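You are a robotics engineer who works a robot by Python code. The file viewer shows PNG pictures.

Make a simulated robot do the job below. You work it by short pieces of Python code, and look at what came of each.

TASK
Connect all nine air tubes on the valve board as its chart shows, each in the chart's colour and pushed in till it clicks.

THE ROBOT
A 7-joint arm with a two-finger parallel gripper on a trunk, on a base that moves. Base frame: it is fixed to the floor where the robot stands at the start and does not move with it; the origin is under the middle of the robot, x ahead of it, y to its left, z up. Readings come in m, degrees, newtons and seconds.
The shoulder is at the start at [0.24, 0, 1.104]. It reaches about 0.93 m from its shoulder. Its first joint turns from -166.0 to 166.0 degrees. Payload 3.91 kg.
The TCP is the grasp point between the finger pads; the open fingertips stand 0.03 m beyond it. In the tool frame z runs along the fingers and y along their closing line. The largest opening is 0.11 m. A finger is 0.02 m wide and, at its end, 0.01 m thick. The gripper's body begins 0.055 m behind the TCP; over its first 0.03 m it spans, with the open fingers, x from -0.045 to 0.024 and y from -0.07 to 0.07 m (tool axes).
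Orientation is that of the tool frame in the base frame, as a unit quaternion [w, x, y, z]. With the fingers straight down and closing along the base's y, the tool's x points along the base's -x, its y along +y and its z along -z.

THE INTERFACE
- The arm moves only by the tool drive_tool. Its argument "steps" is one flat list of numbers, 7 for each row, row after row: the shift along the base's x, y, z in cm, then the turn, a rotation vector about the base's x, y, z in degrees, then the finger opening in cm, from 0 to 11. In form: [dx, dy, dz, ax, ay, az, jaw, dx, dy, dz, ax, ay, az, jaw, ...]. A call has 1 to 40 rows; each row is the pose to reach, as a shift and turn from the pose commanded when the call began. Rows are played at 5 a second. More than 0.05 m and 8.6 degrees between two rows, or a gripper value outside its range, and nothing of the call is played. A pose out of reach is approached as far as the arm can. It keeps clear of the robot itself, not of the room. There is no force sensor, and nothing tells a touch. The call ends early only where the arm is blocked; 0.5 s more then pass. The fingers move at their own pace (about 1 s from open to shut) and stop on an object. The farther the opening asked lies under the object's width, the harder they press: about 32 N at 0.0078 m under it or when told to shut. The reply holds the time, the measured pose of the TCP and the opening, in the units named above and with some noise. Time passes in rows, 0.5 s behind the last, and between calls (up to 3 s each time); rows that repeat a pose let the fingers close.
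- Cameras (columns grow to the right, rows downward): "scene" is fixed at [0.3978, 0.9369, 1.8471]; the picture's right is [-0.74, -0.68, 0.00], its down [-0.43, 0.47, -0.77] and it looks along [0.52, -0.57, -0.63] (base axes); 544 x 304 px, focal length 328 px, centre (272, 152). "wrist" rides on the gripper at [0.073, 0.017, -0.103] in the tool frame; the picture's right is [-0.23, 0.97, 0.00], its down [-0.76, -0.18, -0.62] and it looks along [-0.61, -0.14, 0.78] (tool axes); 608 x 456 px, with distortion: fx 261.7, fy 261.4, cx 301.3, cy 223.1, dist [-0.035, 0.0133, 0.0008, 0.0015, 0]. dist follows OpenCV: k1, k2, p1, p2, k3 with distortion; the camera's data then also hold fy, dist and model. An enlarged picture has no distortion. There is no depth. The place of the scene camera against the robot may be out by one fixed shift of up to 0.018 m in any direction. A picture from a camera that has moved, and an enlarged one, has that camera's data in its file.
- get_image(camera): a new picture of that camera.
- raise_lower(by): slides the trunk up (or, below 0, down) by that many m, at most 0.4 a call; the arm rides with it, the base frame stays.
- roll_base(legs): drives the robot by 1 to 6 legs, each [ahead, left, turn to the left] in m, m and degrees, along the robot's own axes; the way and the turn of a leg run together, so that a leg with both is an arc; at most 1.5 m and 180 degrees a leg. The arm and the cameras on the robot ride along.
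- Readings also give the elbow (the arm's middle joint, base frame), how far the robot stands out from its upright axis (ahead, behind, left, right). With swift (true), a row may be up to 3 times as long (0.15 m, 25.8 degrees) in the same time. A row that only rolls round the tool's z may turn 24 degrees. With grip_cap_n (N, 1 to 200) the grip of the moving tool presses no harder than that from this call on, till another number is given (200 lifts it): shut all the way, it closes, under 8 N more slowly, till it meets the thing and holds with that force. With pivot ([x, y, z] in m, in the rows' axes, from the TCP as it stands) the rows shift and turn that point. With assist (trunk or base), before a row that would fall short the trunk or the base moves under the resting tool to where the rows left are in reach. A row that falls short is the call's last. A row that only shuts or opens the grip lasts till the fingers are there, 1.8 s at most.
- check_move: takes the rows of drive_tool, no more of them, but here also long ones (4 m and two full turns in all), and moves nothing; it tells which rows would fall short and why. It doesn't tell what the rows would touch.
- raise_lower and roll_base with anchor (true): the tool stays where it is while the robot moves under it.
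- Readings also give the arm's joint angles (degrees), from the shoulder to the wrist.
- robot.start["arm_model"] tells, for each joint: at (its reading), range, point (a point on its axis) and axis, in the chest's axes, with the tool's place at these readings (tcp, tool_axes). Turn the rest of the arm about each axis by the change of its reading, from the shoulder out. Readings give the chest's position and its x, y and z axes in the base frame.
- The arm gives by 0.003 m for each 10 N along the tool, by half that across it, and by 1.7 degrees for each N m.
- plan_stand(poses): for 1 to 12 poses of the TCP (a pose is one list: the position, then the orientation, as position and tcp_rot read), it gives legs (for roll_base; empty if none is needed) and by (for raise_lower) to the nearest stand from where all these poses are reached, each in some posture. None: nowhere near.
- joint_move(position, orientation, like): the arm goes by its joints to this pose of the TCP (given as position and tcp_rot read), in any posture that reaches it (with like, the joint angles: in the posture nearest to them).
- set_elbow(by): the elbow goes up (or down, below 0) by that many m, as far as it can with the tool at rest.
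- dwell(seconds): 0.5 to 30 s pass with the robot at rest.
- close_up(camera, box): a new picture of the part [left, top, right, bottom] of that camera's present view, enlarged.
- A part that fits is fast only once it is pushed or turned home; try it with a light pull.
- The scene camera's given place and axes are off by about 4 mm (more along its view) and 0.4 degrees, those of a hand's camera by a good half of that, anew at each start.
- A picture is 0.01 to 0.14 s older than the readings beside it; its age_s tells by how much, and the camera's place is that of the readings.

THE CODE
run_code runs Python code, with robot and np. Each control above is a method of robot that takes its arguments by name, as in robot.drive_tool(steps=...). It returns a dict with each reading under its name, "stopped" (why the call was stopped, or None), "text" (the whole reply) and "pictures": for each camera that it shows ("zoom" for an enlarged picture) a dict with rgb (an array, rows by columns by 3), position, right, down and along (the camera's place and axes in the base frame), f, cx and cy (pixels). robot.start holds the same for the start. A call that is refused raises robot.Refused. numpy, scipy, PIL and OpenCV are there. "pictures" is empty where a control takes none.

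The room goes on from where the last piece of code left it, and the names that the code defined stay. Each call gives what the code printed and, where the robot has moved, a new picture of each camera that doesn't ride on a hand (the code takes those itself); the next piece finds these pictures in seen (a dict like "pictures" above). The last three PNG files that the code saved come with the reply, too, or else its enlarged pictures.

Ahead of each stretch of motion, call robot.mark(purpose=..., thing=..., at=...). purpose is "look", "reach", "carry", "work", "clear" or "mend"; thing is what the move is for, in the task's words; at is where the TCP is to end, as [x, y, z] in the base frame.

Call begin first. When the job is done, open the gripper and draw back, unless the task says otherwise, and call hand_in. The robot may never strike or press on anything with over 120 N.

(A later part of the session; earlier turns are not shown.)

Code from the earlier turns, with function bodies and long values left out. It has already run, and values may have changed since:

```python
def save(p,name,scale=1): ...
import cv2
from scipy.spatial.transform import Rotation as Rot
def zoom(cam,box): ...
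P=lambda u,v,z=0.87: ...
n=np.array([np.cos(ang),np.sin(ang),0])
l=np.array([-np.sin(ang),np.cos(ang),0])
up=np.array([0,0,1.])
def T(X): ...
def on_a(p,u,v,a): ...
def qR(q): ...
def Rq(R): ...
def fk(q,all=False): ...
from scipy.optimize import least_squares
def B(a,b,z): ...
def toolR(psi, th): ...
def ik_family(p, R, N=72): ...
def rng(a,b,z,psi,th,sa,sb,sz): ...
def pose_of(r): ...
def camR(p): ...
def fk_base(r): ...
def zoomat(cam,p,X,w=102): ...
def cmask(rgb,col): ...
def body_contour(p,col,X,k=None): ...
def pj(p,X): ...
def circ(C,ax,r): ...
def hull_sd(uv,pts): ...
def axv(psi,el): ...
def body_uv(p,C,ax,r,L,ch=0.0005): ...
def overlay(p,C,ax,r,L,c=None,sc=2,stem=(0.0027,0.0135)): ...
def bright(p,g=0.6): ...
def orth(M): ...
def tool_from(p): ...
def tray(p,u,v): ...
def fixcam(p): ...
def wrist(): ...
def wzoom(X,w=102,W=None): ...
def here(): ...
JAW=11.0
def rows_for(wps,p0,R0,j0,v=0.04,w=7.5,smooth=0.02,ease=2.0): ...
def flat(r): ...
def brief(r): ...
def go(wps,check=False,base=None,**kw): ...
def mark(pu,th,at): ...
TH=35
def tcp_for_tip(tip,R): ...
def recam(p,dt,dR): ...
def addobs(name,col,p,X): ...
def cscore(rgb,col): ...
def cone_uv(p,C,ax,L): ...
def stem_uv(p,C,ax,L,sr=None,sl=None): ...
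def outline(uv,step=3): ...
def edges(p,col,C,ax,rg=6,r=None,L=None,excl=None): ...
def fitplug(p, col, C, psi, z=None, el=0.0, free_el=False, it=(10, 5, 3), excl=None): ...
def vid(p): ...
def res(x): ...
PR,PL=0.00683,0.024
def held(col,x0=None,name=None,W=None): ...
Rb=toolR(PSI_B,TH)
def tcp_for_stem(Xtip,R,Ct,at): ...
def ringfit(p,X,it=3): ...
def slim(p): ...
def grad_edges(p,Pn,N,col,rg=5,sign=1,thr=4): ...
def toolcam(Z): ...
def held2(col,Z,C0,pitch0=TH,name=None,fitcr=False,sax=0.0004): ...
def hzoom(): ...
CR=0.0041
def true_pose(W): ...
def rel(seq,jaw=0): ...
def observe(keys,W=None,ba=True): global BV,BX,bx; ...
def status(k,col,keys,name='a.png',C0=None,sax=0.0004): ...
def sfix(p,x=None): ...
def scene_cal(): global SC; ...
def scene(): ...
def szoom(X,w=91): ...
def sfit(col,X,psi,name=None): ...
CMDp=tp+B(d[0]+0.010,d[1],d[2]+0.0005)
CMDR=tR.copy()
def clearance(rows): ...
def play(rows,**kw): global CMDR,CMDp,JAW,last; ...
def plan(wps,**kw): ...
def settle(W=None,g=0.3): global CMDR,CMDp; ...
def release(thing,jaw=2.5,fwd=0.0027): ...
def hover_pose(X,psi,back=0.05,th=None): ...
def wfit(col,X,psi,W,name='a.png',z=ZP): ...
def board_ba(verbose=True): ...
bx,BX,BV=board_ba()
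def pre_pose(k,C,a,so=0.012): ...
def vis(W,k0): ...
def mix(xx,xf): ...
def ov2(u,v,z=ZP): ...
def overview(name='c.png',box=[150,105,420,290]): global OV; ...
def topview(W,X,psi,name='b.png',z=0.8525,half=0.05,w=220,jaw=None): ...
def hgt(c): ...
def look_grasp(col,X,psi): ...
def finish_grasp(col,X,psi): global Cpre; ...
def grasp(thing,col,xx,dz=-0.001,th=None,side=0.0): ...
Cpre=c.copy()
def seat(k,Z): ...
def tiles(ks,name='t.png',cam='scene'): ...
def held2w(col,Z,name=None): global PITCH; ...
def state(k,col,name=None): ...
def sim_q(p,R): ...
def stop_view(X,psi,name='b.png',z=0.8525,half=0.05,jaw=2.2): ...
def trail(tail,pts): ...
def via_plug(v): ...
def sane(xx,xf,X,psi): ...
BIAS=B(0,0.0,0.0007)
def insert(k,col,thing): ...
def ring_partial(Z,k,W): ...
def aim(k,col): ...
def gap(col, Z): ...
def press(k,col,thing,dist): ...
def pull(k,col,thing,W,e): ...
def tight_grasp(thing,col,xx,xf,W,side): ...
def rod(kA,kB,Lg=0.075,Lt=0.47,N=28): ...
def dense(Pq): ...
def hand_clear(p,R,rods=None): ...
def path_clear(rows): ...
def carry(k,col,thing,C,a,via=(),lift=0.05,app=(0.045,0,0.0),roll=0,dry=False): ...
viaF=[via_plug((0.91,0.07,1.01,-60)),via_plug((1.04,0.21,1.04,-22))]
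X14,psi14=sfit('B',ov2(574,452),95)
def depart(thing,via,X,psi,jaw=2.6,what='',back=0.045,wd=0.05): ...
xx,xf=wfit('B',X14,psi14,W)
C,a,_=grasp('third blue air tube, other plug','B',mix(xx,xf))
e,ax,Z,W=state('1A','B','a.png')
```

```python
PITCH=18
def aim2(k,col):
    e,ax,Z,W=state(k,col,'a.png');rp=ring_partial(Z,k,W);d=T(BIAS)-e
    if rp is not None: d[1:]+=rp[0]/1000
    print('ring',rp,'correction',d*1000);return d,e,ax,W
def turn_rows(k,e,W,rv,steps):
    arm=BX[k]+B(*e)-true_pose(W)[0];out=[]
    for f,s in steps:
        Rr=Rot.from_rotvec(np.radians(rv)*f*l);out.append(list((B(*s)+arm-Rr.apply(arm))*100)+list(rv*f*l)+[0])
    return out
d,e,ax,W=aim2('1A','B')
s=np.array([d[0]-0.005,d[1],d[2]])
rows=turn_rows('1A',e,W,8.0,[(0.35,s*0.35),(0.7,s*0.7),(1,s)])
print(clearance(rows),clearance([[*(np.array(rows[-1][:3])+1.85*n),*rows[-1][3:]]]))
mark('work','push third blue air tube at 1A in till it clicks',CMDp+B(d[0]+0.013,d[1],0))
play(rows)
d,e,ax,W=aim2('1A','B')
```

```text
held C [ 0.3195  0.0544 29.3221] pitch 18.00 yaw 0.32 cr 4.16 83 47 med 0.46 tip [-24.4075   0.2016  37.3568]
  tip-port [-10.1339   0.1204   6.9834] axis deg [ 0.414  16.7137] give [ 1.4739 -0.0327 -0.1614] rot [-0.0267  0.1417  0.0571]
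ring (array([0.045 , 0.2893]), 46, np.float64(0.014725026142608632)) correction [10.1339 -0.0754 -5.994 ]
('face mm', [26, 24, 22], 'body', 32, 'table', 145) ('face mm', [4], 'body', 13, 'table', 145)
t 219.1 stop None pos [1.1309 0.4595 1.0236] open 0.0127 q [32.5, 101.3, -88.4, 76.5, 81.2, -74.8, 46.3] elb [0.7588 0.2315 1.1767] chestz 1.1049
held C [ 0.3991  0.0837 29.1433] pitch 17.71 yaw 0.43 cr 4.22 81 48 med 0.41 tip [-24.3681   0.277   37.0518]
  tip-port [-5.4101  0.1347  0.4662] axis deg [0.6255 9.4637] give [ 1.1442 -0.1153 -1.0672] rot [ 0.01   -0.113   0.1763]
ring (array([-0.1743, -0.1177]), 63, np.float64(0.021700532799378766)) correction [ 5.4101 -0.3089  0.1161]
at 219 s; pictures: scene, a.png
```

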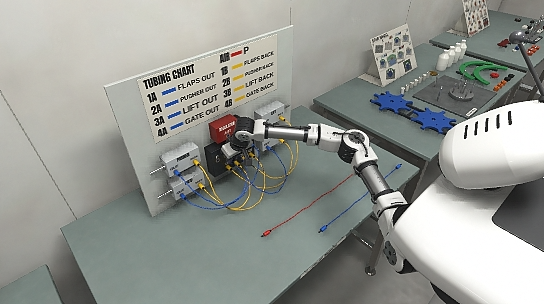

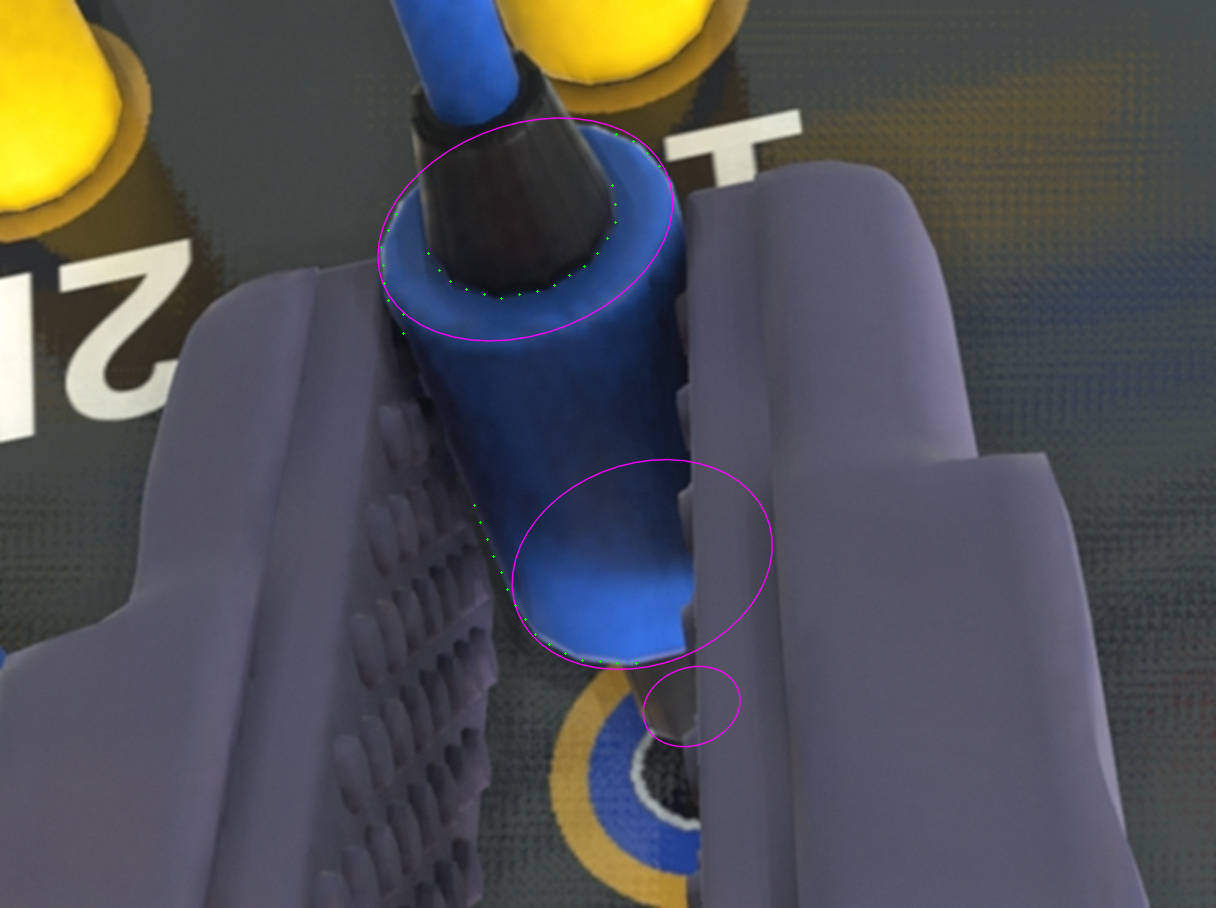

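```python
play(rel([(d[0]-0.002,d[1],d[2]),(d[0]+0.001,d[1],d[2]),(d[0]+0.004,d[1],d[2]+0.0004)]))
d,e,ax,W=aim2('1A','B')
```

```text
t 219.9 stop None pos [1.1398 0.4591 1.026 ] open 0.0127 q [31.3, 101.0, -88.4, 73.9, 81.2, -74.9, 45.0] elb [0.7606 0.2399 1.1723] chestz 1.1049
held C [ 0.3218  0.0447 29.3056] pitch 17.82 yaw 0.27 cr 4.18 82 48 med 0.40 tip [-24.4308   0.1686  37.2615]
  tip-port [ 2.327  -0.1464  1.0895] axis deg [0.4448 9.3309] give [-0.7223  0.2164 -0.8763] rot [-0.1591 -0.0886  0.1204]
ring (array([ 0.0543, -0.0897]), 57, np.float64(0.021630604187391003)) correction [-2.327   0.2008 -0.4792]
at 220 s; pictures: scene, a.png
```

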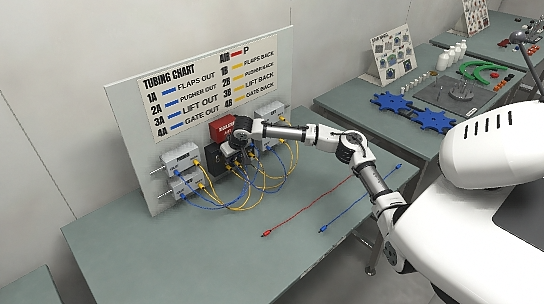

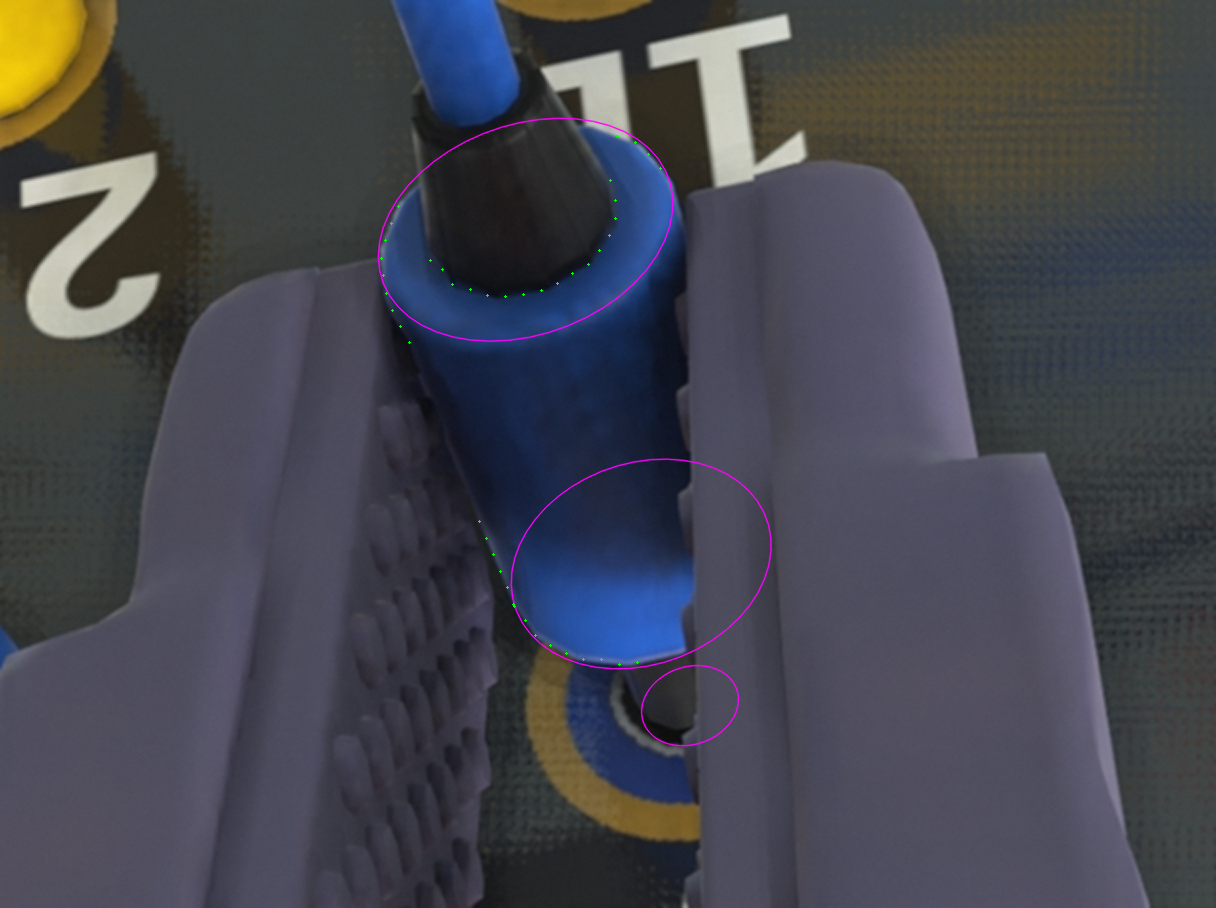

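```python
play(rel([(0.0015,0.0001,0.0012),(0.003,0.0002,0.0024),(0.004,0.0002,0.0032)]))
PITCH=25;d,e,ax,W=aim2('1A','B')
```

```text
t 220.9 stop None pos [1.1436 0.4585 1.0273] open 0.0127 q [30.4, 101.0, -88.3, 72.1, 81.7, -75.5, 43.9] elb [0.7649 0.245  1.1727] chestz 1.1048
held C [ 0.3618  0.0182 29.3078] pitch 18.02 yaw 0.07 cr 4.21 84 48 med 0.40 tip [-24.3624   0.0518  37.352 ]
  tip-port [ 6.0674 -0.2744  1.0983] axis deg [0.146  8.4174] give [-0.6401 -0.0085 -3.3607] rot [-0.1678  0.6323  0.0193]
ring (array([-0.0346, -0.1695]), 55, np.float64(0.025436554374284534)) correction [-6.0674  0.2398 -0.5678]
at 221 s; pictures: scene, a.png
```

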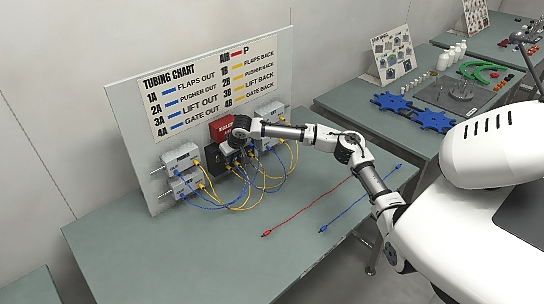

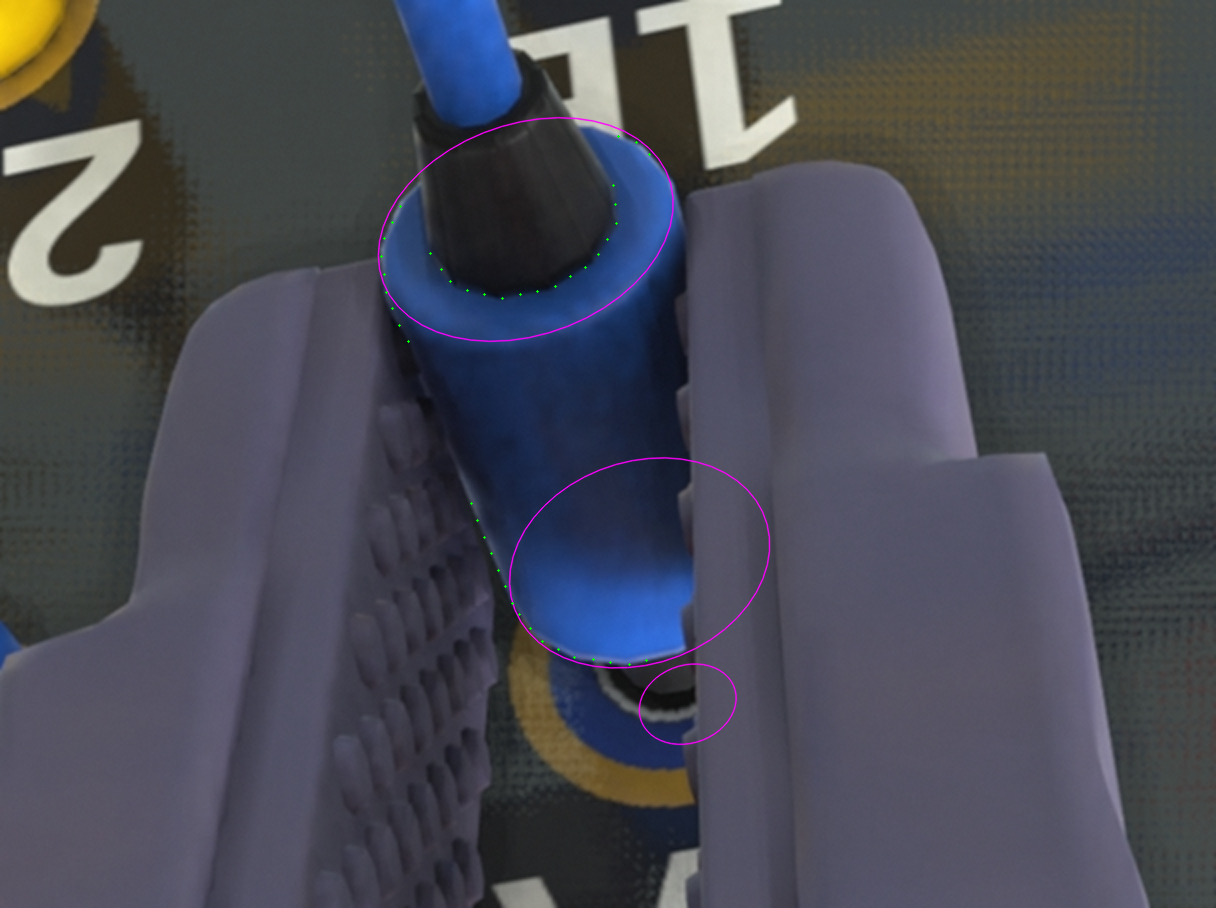

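```python
play([[0,0,0,0,0,0,0],[0,0,0,0,0,0,0]],grip_cap_n=5)
PITCH=24
def held2w(col,Z,name=None):
    global PITCH
    C,a,x=held2(col,Z,Cpre,pitch0=PITCH,name=name,sax=SAX);PITCH=np.degrees(x[3]);return C,a,x
SAX=0.001
d,e,ax,W=aim2('1A','B')
```

```text
t 221.8 stop None pos [1.1433 0.4596 1.0292] open 0.0132 q [30.3, 101.0, -88.2, 71.8, 81.8, -75.5, 43.9] elb [0.7636 0.2462 1.1731] chestz 1.1049
held C [ 0.9285 -0.0187 29.2305] pitch 22.26 yaw -1.13 cr 4.12 89 47 med 0.52 tip [-23.1285  -0.5318  39.0793]
  tip-port [4.9515 0.1691 1.4956] axis deg [-1.2837  4.2862] give [-1.466   1.1236 -1.0224] rot [-0.0208  0.5491 -0.1822]
ring (array([ 0.2262, -0.4381]), 58, np.float64(0.048828441986417406)) correction [-4.9515  0.0571 -1.2337]
at 222 s; pictures: scene, a.png
```

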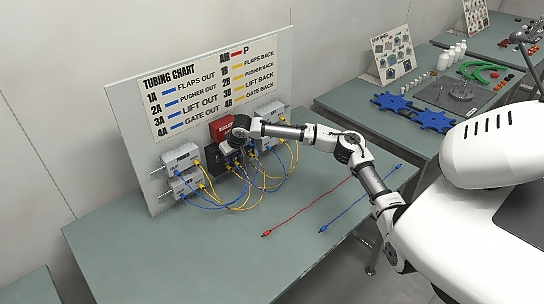

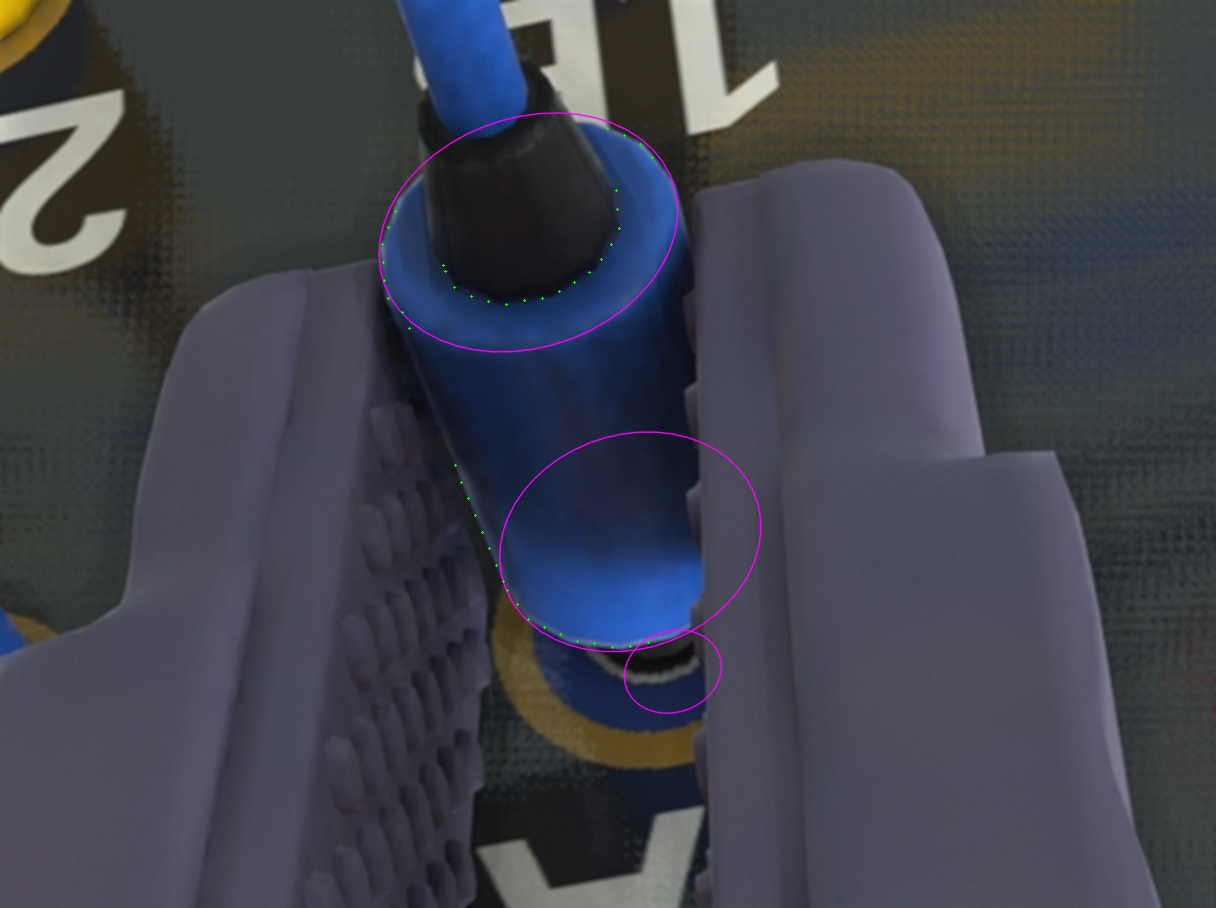

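```python
play([[0,0,0,0,0,0,0],[0,0,0,0,0,0,0]],grip_cap_n=200)
d,e,ax,W=aim2('1A','B')
rows=turn_rows('1A',e,W,2.3,[(0.6,np.array([0.003,0,-0.0003])),(1,np.array([0.007,0,-0.0005]))])
print(clearance(rows));play(rows)
d,e,ax,W=aim2('1A','B')
```

```text
t 222.5 stop None pos [1.1433 0.4596 1.0292] open 0.0129 q [30.4, 101.0, -88.2, 72.2, 81.5, -75.3, 44.2] elb [0.764  0.2453 1.175 ] chestz 1.1049
held C [ 2.9343  1.9303 20.4928] pitch 11.11 yaw 2.75 cr 4.10 87 49 med 0.88 tip [-22.5492   3.18    25.4956]
  tip-port [-1.3109  4.3966 14.1811] axis deg [ 2.5528 15.5827] give [-1.2288  1.6244 -0.3982] rot [ 0.0579  0.1986 -0.2214]
ring (array([0.7722, 0.2282]), 57, np.float64(0.03669923210842044)) correction [  1.3109  -3.6244 -13.2529]
('face mm', [6, 2], 'body', 7, 'table', 149)
t 223.2 stop None pos [1.1469 0.461  1.0319] open 0.0129 q [28.1, 100.8, -87.7, 67.3, 83.9, -77.8, 40.7] elb [0.7714 0.2557 1.1728] chestz 1.1056
held C [ 2.3924  1.2448 23.4583] pitch 15.70 yaw 1.38 cr 4.10 88 48 med 0.63 tip [-22.6301   1.869   30.4928]
  tip-port [4.7706 2.4381 9.409 ] axis deg [1.2673 8.1883] give [-4.047   0.8751  0.2452] rot [ 0.1882  0.8867 -0.1087]
ring (array([0.5743, 0.185 ]), 32, np.float64(0.04996447095849789)) correction [-4.7706 -1.8638 -8.5241]
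at 223 s; pictures: scene, a.png
```

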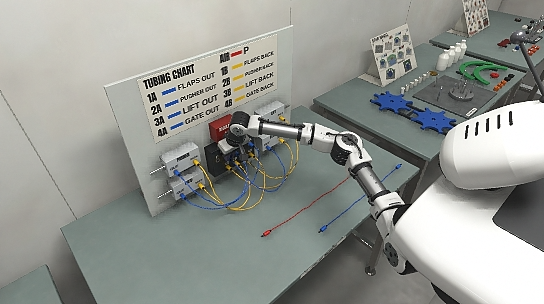

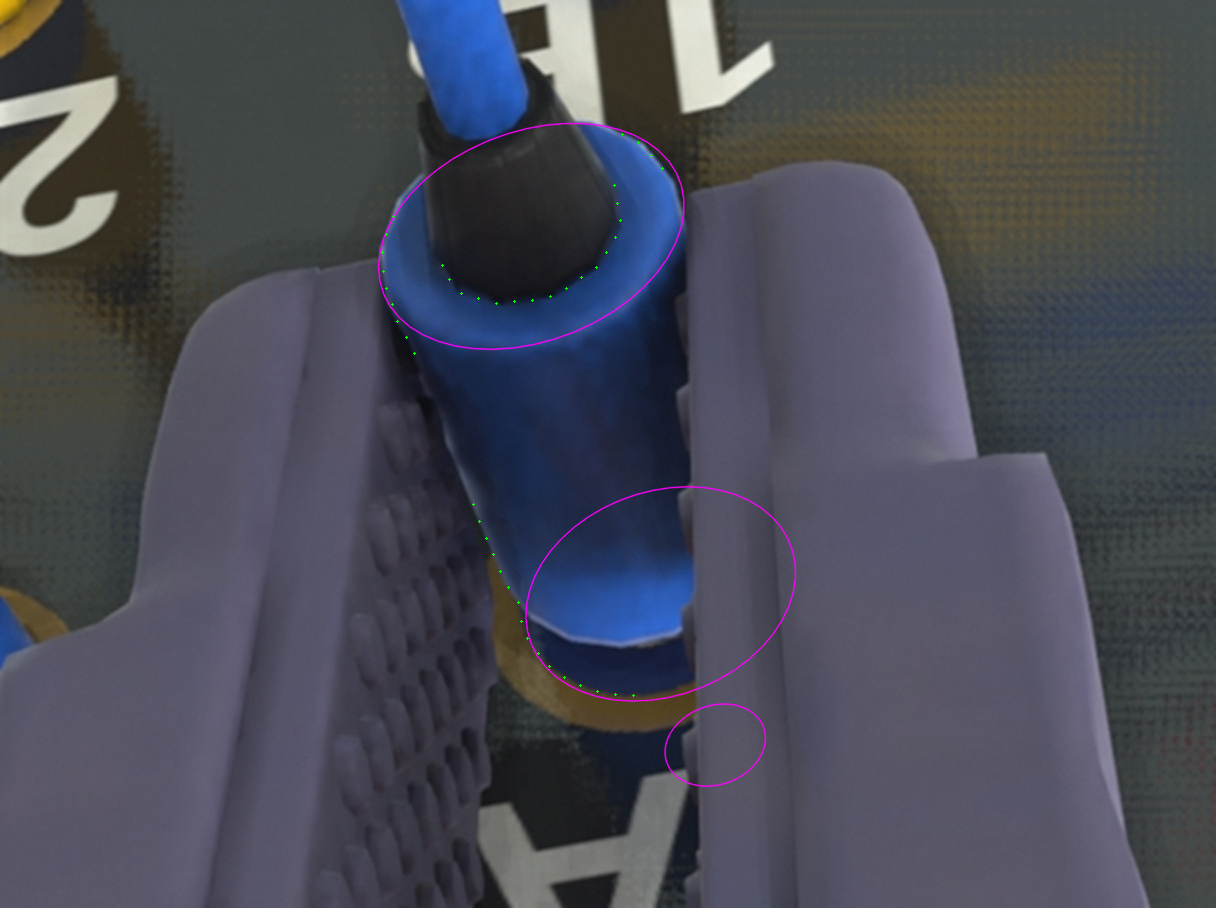

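```python
import inspect
def held2(col,Z,C0,pitch0=TH,name=None,fitcr=False,sax=0.0004,rgs=(14,7,4,3)):
    q=toolcam(Z);ax0=np.array([-np.cos(np.radians(TH)),0,np.sin(np.radians(TH))])
    def un(x): return np.array([x[0],x[1],x[2]]),np.array([-np.cos(x[3])*np.cos(x[4]),np.sin(x[4]),np.sin(x[3])*np.cos(x[4])])
    x=np.array([*C0,np.radians(pitch0),0,CR])
    fing=pj(q,np.array([[X_,Y_,Z_] for X_ in(-.0105,.0105) for Y_ in (0.0058,0.016) for Z_ in (-0.03,0.0305)]))
    for rg in RGS or rgs:
        C,a=un(x);Pn,N=outline(body_uv(q,C,a,PR,PL));k=(hull_sd(fing,Pn)>3+rg/2)&(hull_sd(cone_uv(q,C,a,PL),Pn)>3)
        e1=grad_edges(q,Pn[k],N[k],col,rg,1)
        Pn,N=outline(pj(q,circ(C-a*PL/2,a,x[5])));k=hull_sd(pj(q,np.vstack([circ(C-a*(PL/2+0.003),a,0.0042),circ(C-a*(PL/2+0.008),a,0.003)])),Pn)>4
        e2=grad_edges(q,Pn[k],N[k],col,rg,-1,3)
        def res(x):
            C,a=un(x)
            return np.concatenate([hull_sd(body_uv(q,C,a,PR,PL),e1)*0.5,hull_sd(pj(q,circ(C-a*PL/2,a,x[5])),e2)*0.5 if len(e2) else [],[(C-C0)@ax0/sax,C[1]/0.0003,x[4]/0.01,(x[5]-CR)/(0.001 if fitcr else 0.00002)]])
        o=least_squares(res,x,loss='soft_l1',f_scale=0.5,x_scale=[.001,.001,.001,.03,.03,.001]);x=o.x
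    C,a=un(x);print('held C',C*1000,'pitch %.2f yaw %.2f'%tuple(np.degrees(x[3:5])),len(e1),len(e2),'med %.2f'%(np.median(np.abs(o.fun))*2))
    if name: save(overlay(q,C,a,PR,PL,np.vstack([e1,e2])),name)
    return C,a,x
RGS=(5,4,3);Cpre=np.array([0.00093,0,0.0292]);PITCH=22.5;SAX=0.0006
d,e,ax,W=aim2('1A','B');save(szoom(BX['1A'],60),'b.png',2)
```

```text
held C [ 0.9652 -0.0303 29.433 ] pitch 22.92 yaw -1.07 84 46 med 0.55
  tip-port [8.8086 0.0081 1.2566] axis deg [-1.1599  0.9911] give [-3.9904  0.8215  0.2878] rot [ 0.1879  0.8865 -0.1085]
ring (array([0.5375, 0.2481]), 38, np.float64(0.05723355663956979)) correction [-8.8086  0.5294 -0.3085]
at 223 s; pictures: a.png, b.png
```

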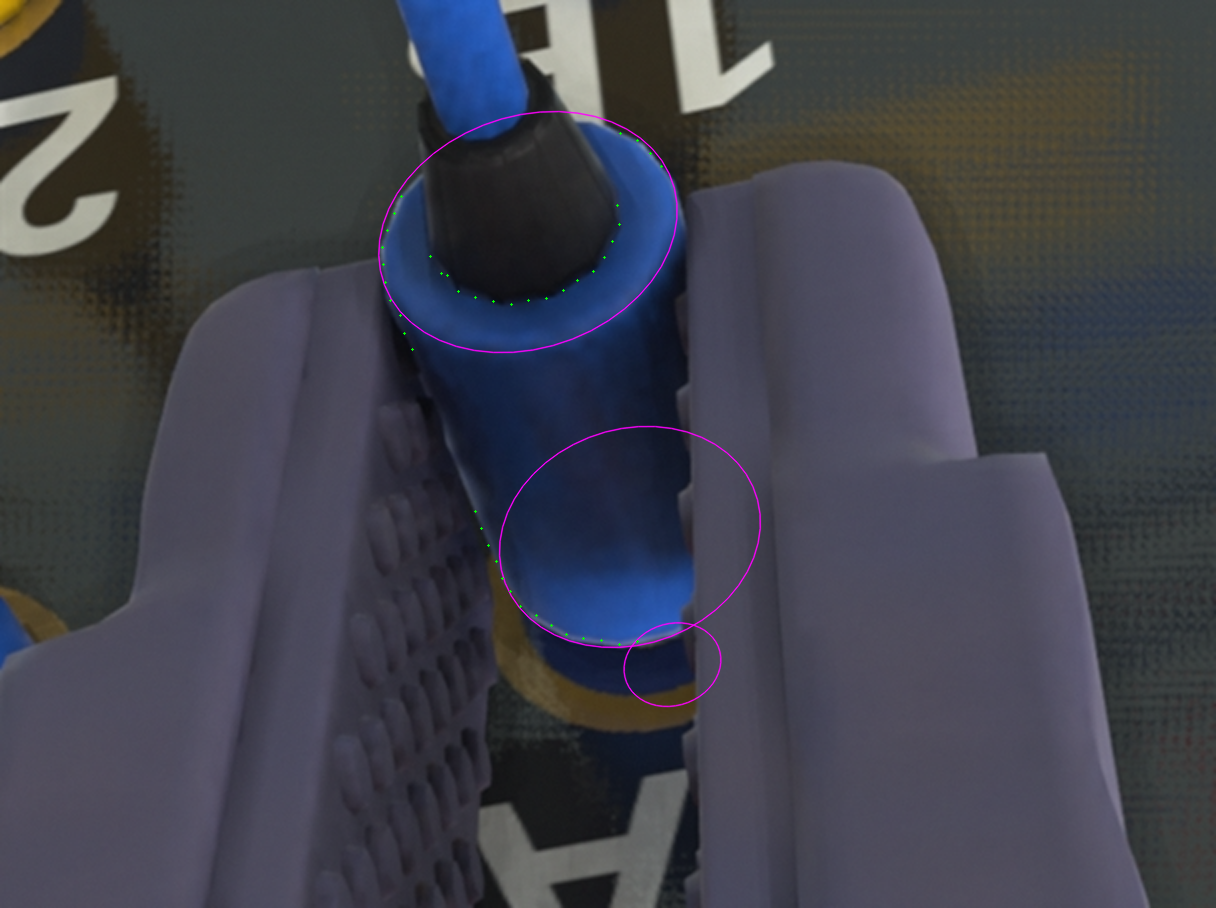

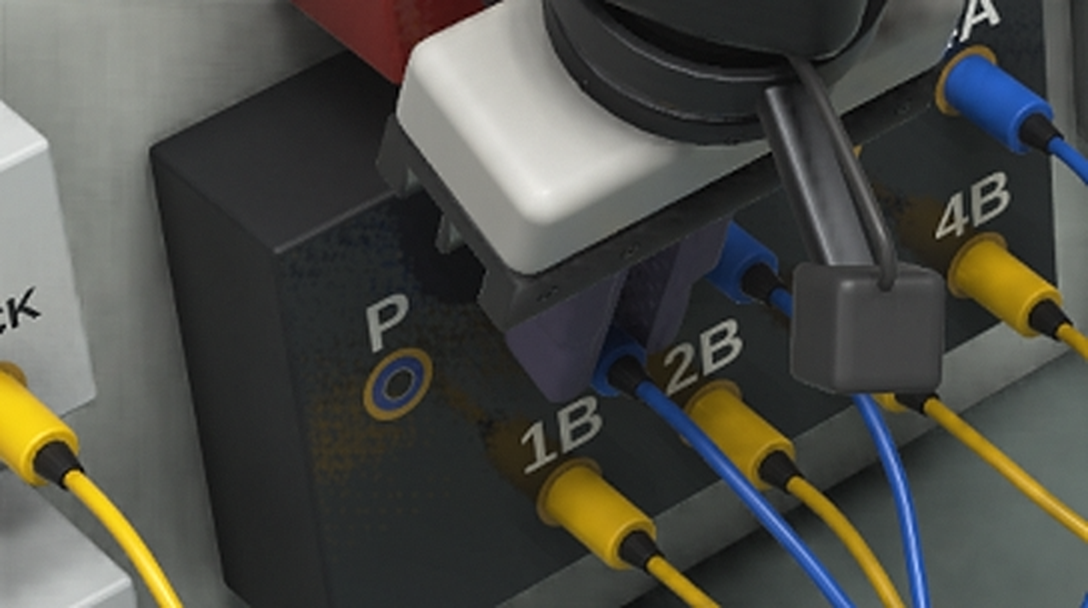

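```python
press('1A','B','third blue air tube at 1A',0.0082)
overview()
```

```text
t 224.3 stop None pos [1.1529 0.4588 1.0317] open 0.0129 q [26.8, 101.5, -88.9, 64.5, 85.6, -77.7, 39.2] elb [0.7704 0.2668 1.1753] chestz 1.103
held C [ 0.9952  0.0572 29.1456] pitch 22.15 yaw -0.37 87 47 med 0.47
  tip-port [13.6948  1.1908  1.6442] axis deg [-0.467   1.0727] give [-6.8359  1.6415  0.4642] rot [ 0.1516  1.5767 -0.1144]
held C [ 0.9678  0.0494 29.1995] pitch 22.12 yaw -0.40 87 47 med 0.45
  gap (np.float64(-0.299999999999993), np.float64(0.07648273906575281))
t 224.9 stop None pos [1.1532 0.4603 1.0313] open 0.0129 q [28.4, 101.6, -88.7, 67.6, 84.3, -76.4, 41.1] elb [0.7696 0.2561 1.1741] chestz 1.1042
held C [ 1.1084  0.1845 28.7328] pitch 22.02 yaw -0.06 86 47 med 0.49
  tip-port [11.6714  0.6368  2.5255] axis deg [-0.0808  2.9221] give [ 0.6501  0.7619 -0.1376] rot [ 0.2035 -0.1419 -0.0395]
held C [ 1.0138  0.1488 28.923 ] pitch 21.90 yaw -0.04 87 48 med 0.51
  gap (np.float64(-0.32499999999999307), np.float64(0.07849910429425315))
OK 1A
at 225 s; pictures: scene, a.png, c.png
```

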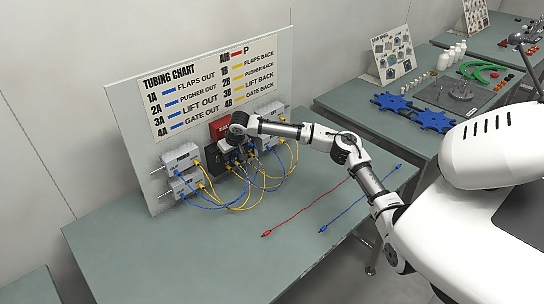

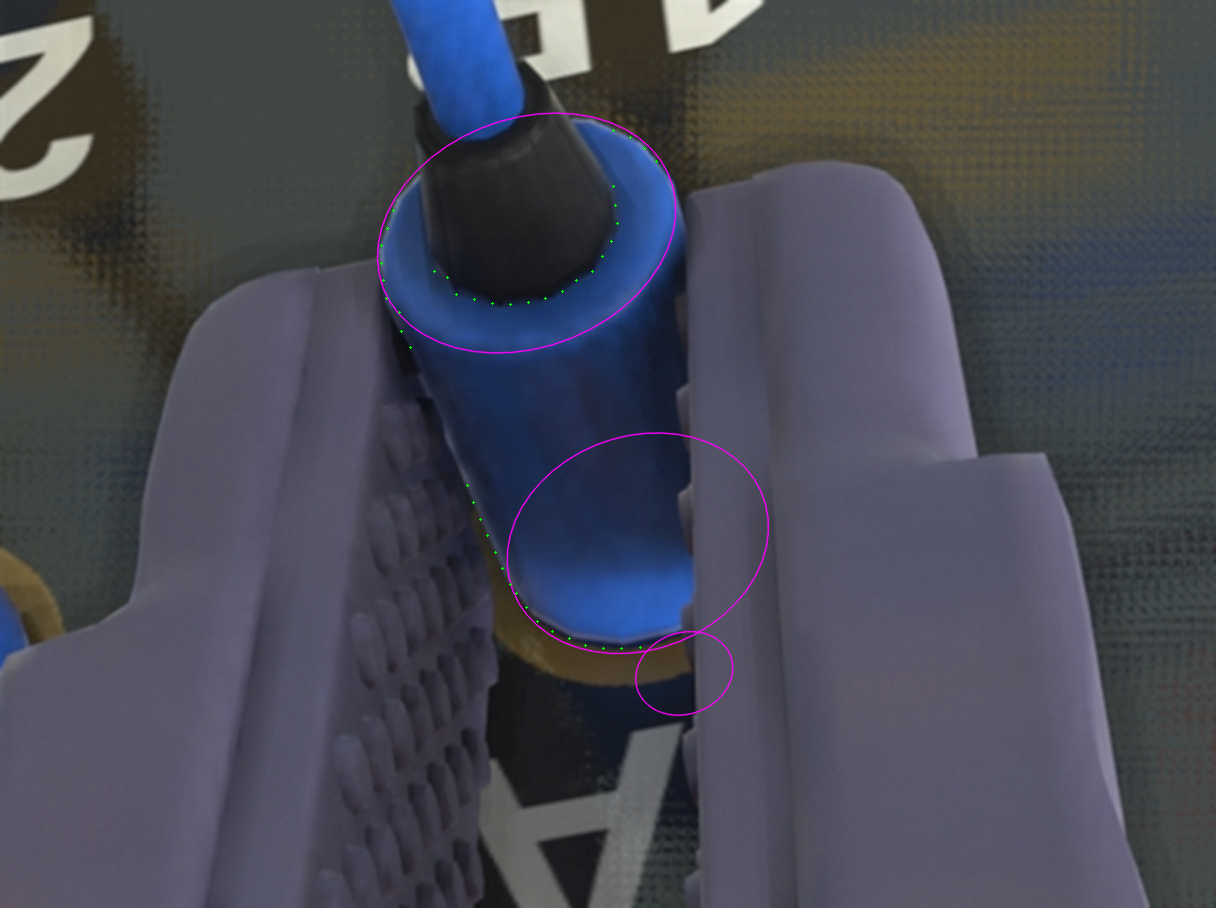

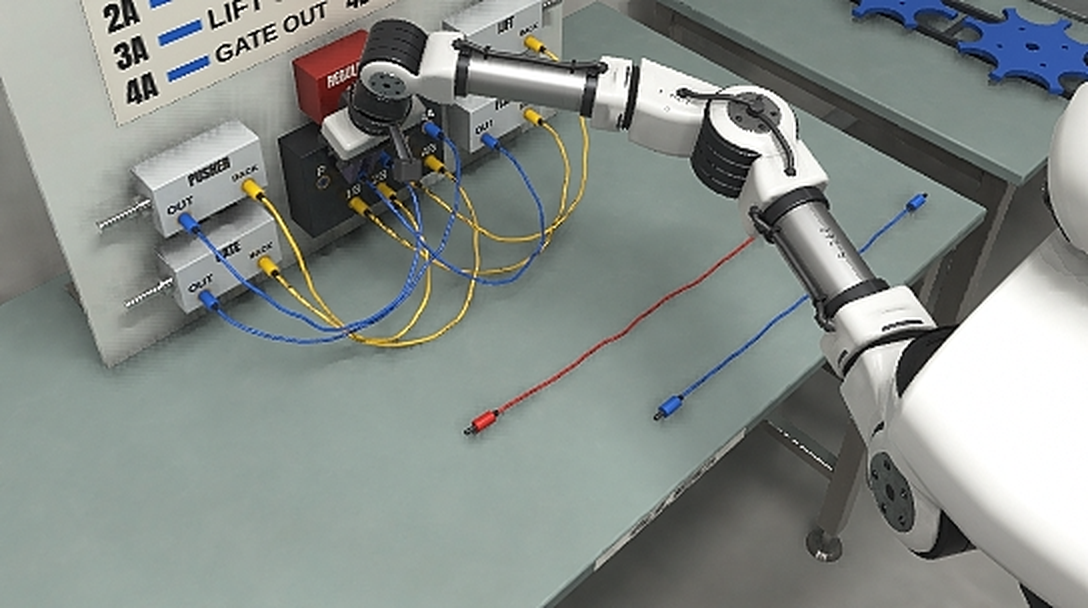

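```python
release('third blue air tube in 1A',jaw=2.4,fwd=0.002)
W=wrist();observe(['P'],W)
def wseat(k,W,name=None):
    Z=wzoom(BX[k]-0.012*n,102,W);q=dict(Z);q['tp'],q['tR']=true_pose(W);q=recam(q,bx[:3],Rot.from_rotvec(bx[3:6]).as_matrix())
    if name:
        im=overlay(q,BX[k]-0.012*n,n,PR,PL);cv2.polylines(im,[np.round((pj(q,circ(BX[k],n,0.00905))*2-0.5)*16).astype(np.int32)],True,(0,255,255),1,cv2.LINE_AA,4);save(im,name)
    return seat(k,q)
print('1A',wseat('1A',W,'a.png'));print('1B',wseat('1B',W,'b.png'),'2B',wseat('2B',W))
Z=szoom(BX['1A'],60);save(Z,'c.png',2)
```

```text
t 225.8 stop None pos [1.1529 0.4604 1.0312] open 0.0232 q [28.4, 101.5, -88.7, 67.6, 84.2, -76.3, 41.1] elb [0.7673 0.2549 1.1747] chestz 1.1019
1A (np.float64(1.04), 104, 41, 3.84)
1B (np.float64(0.3), 219, 80, 2.73) 2B (np.float64(0.11), 209, 75, 3.67)
at 226 s; pictures: scene, a.png, b.png, c.png
```

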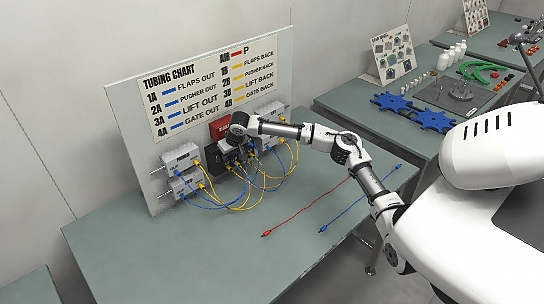

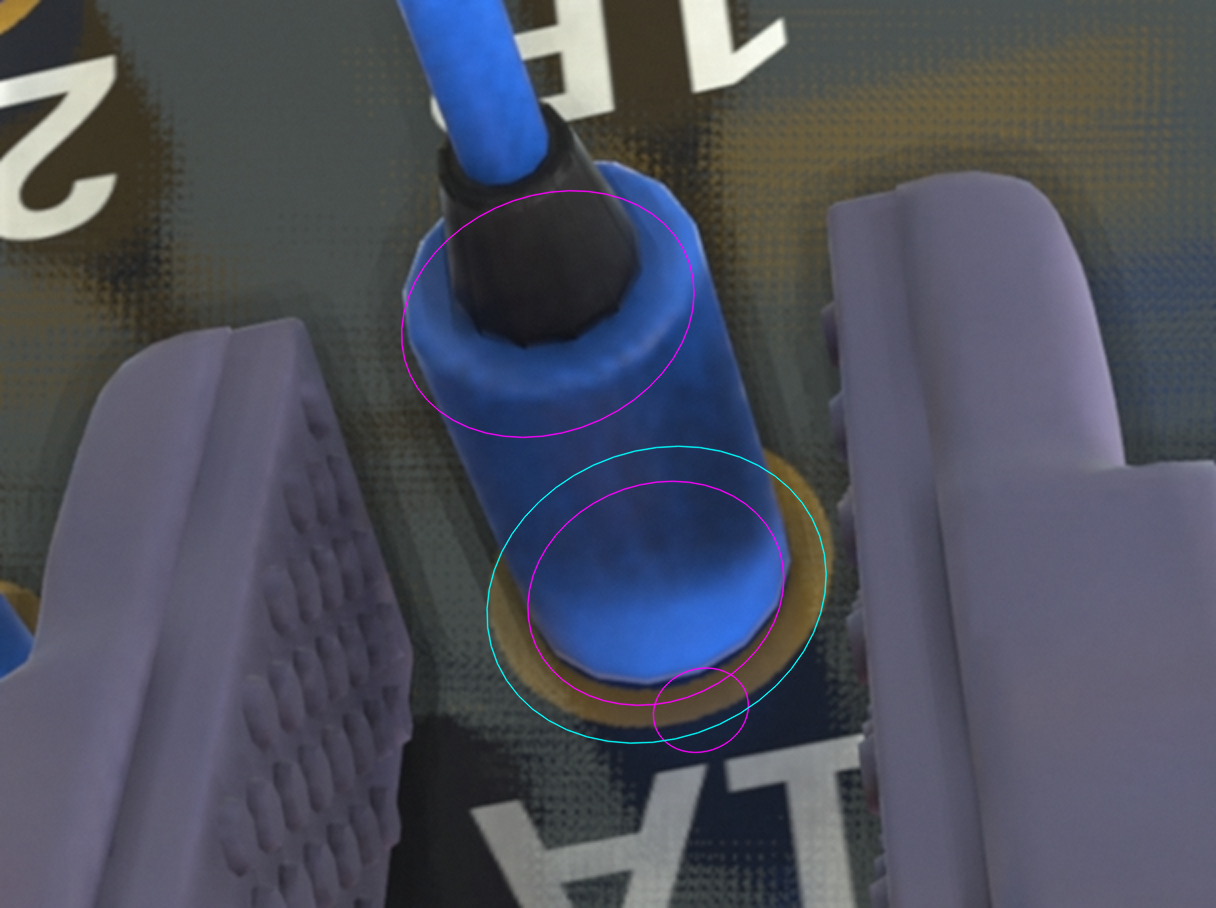

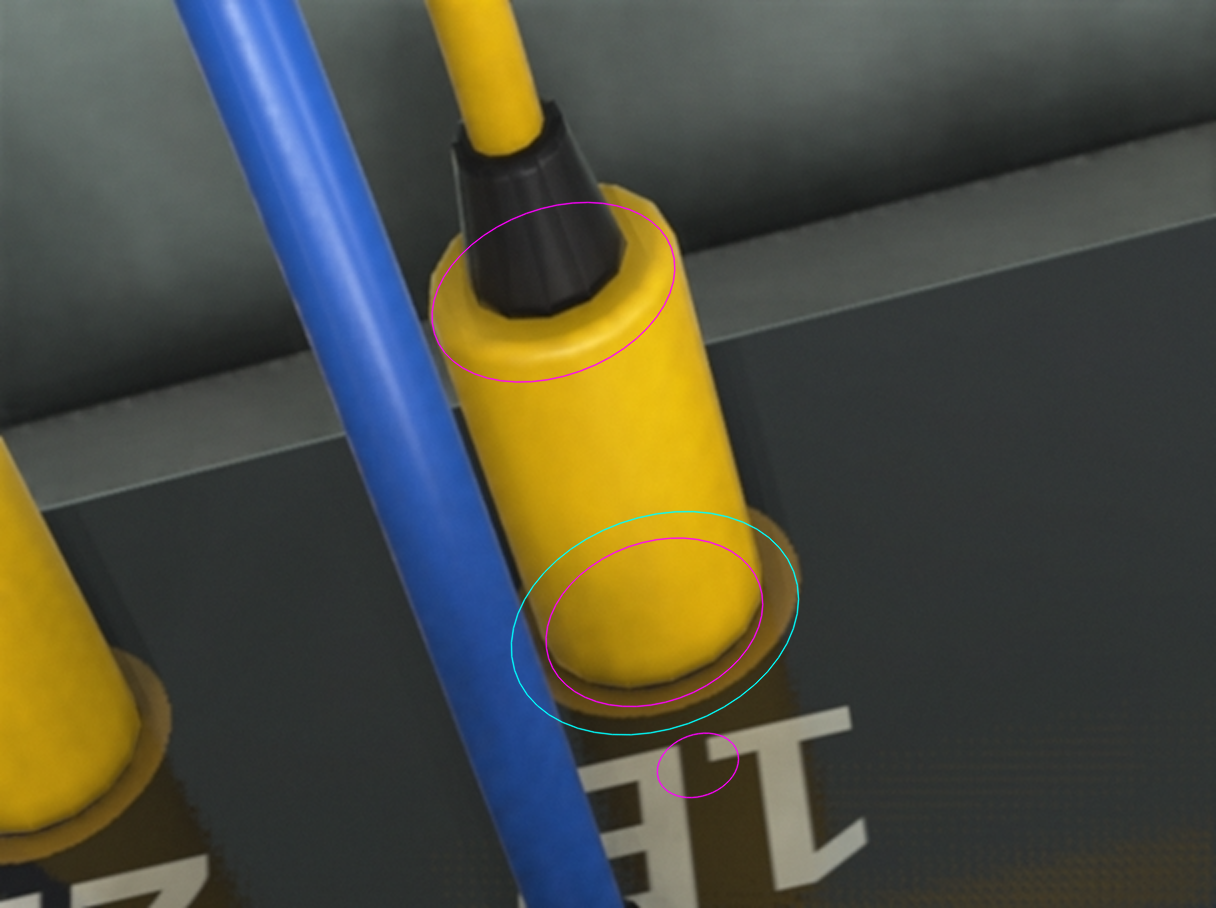

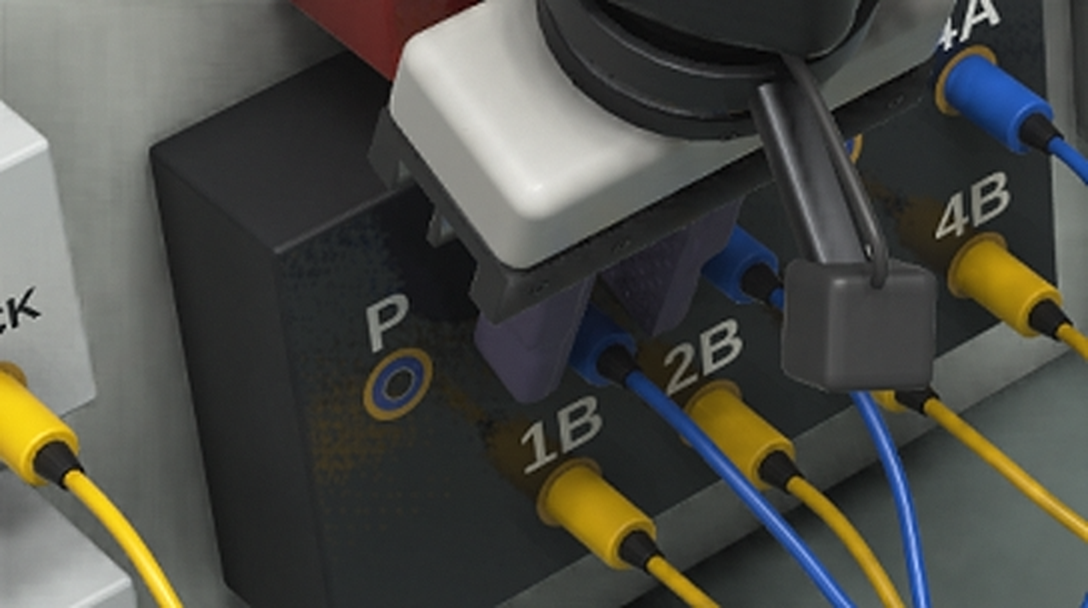

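```python
Z=wzoom(BX['1A']-0.012*n,102,W)
rp_=None
# true hand pose: shift the reading so that the rings of 1A/1B/P line up
Xc=BX['1A']-0.0125*n-0.0005*up
offs=B(0,-0.0002,0.0009)   # rings appear this much lower than the reading predicts
tpn=true_pose(W)[0]+offs
g=tcp_for_tip(Xc-0.001*n-0.0012*up,Rb)
s=g-tpn;rv=Rot.from_matrix(Rb@true_pose(W)[1].T).as_rotvec(degrees=True);print(T(s)*1000,T(rv),T(tpn-CMDp)*1000)
tipv=0.03*CMDR[:,2]
rows=[]
for f in (0.35,0.7,1.0):
    Rr=Rot.from_rotvec(rv*f,degrees=True);ds=(s+Rot.from_rotvec(rv,degrees=True).apply(tipv)-tipv)
    rows.append(list((ds*min(1,f*1.5)+tipv-Rr.apply(tipv))*100)+list(rv*f)+[JAW])
print(clearance(rows))
mark('mend','third blue air tube at 1A',CMDp+s)
play(rows)
W=wrist();observe(['P'],W);Z=wzoom(Xc,102,W)
xf,e_,rms=fitplug(Z,'B',Xc,np.radians(-5.5),el=0.03,free_el=True,it=(12,6,4,3));c=W['tR'].T@(xf[:3]-W['tp']);print(c*1000,hgt(c)*1000,np.degrees(xf[3:]),rms,T(xf[:3]-BX['1A'])*1000)
save(overlay(Z,xf[:3],axv(xf[3],xf[4]),PR,PL,e_),'a.png')
```

```text
[-4.7714 -0.1751 -5.4827] [-0.2065 -9.9875 -0.0192] [-1.8732  0.5196  0.5441]
('face mm', [2, 3, 3], 'body', 14, 'table', 144)
t 226.8 stop None pos [1.1473 0.4596 1.0255] open 0.0232 q [33.7, 101.1, -89.7, 79.2, 74.8, -68.7, 50.4] elb [0.7529 0.2258 1.1726] chestz 1.1019
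[-0.4564  0.6997 26.2025] 3.3724556638295367 [-5.6462  1.6231] 0.49838997852721284 [-15.2008   0.869    1.2557]
at 227 s; pictures: scene, a.png
```

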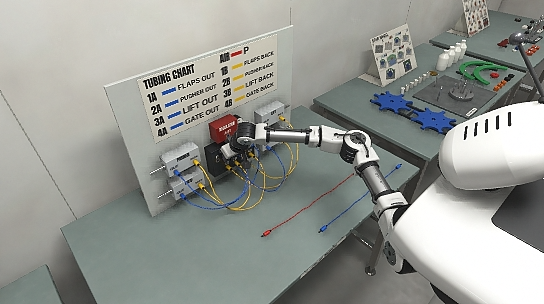

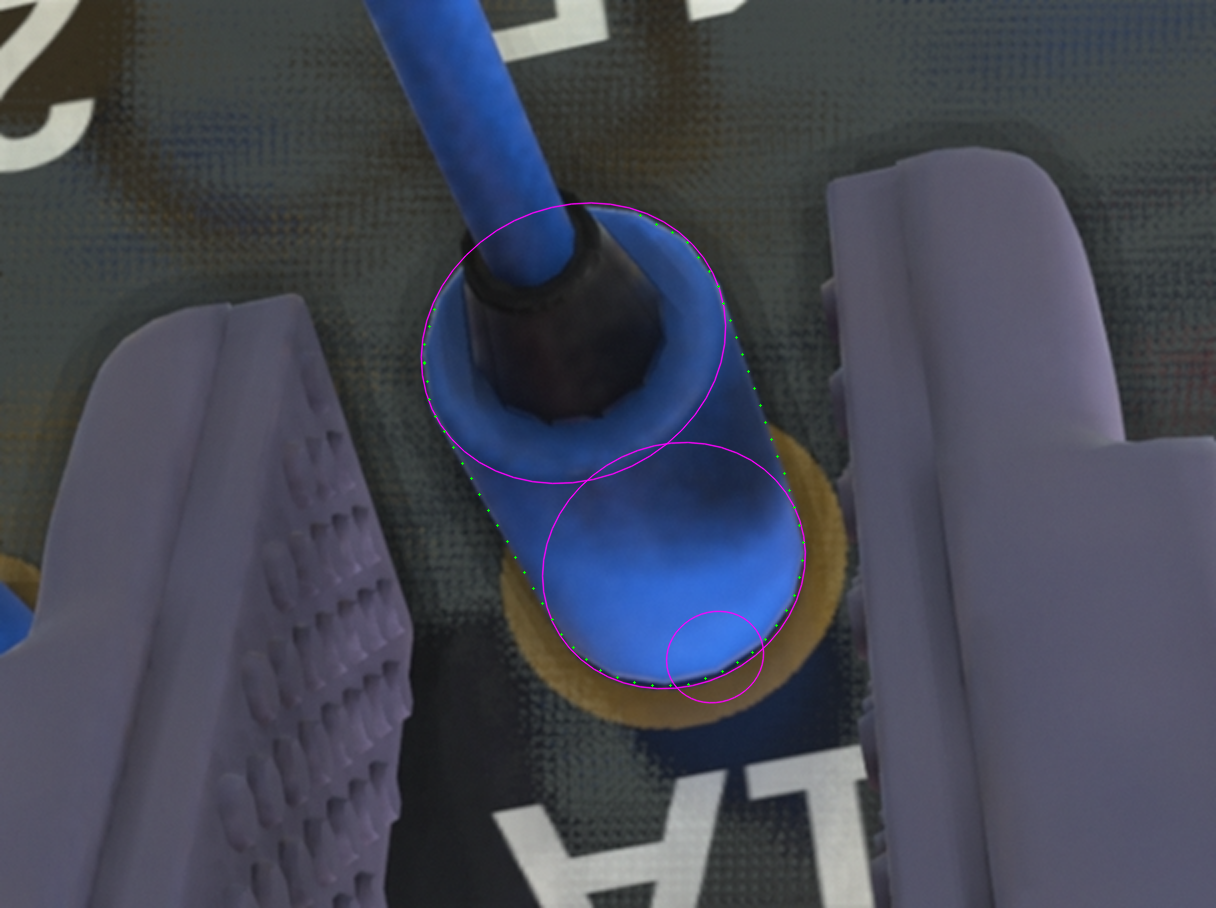

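```python
play([[0,0,0,0,0,0,0]])
Cpre=np.array([-0.0018,0,0.0286]);PITCH=33.3;RGS=(8,5,4,3);SAX=0.0006
e,ax,Z,W=state('1A','B','a.png');print(gap('B',Z))
e0=np.array([0.0,e[1],e[2]-0.0003])
give=T(true_pose(W)[0]-CMDp)[0]
mark('work','push third blue air tube at 1A in till it clicks',CMDp)
rows=turn_rows('1A',e0,W,1.7,[(0.7,np.array([0.002,0,0])),(1,np.array([0.005,0,0])),(1,np.array([0.008,0,0]))])
play(rows)
e,ax,Z,W=state('1A','B','b.png');print(gap('B',Z))
```

```text
t 227.6 stop None pos [1.1473 0.4597 1.0255] open 0.0127 q [33.7, 101.1, -89.7, 79.1, 74.8, -68.7, 50.4] elb [0.7529 0.2258 1.1726] chestz 1.1019
held C [-1.0244  0.1622 27.1541] pitch 32.25 yaw 0.94 77 43 med 0.37
  tip-port [11.9287  0.7979  2.0217] axis deg [0.8114 2.4906] give [-1.5248  0.8659  0.2419] rot [ 0.1963  0.0536 -0.114 ]
held C [-1.108   0.1321 27.3095] pitch 32.22 yaw 0.92 77 43 med 0.38
(np.float64(-0.024999999999992258), np.float64(0.15799030824705715))
t 228.4 stop None pos [1.1484 0.4597 1.0262] open 0.0127 q [32.1, 101.9, -90.2, 75.8, 78.4, -70.0, 47.7] elb [0.7549 0.233  1.1761] chestz 1.102
held C [-0.9536  0.0546 27.353 ] pitch 32.86 yaw 0.08 69 43 med 0.45
  tip-port [12.8923  0.0044  1.2053] axis deg [-0.011  -0.5578] give [-8.3364  0.5807  0.7879] rot [ 0.1537  0.7899 -0.0834]
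held C [-1.0103  0.039  27.4514] pitch 32.81 yaw 0.08 69 44 med 0.45
(np.float64(-0.8749999999999944), np.float64(0.20970123837259577))
at 228 s; pictures: scene, a.png, b.png
```

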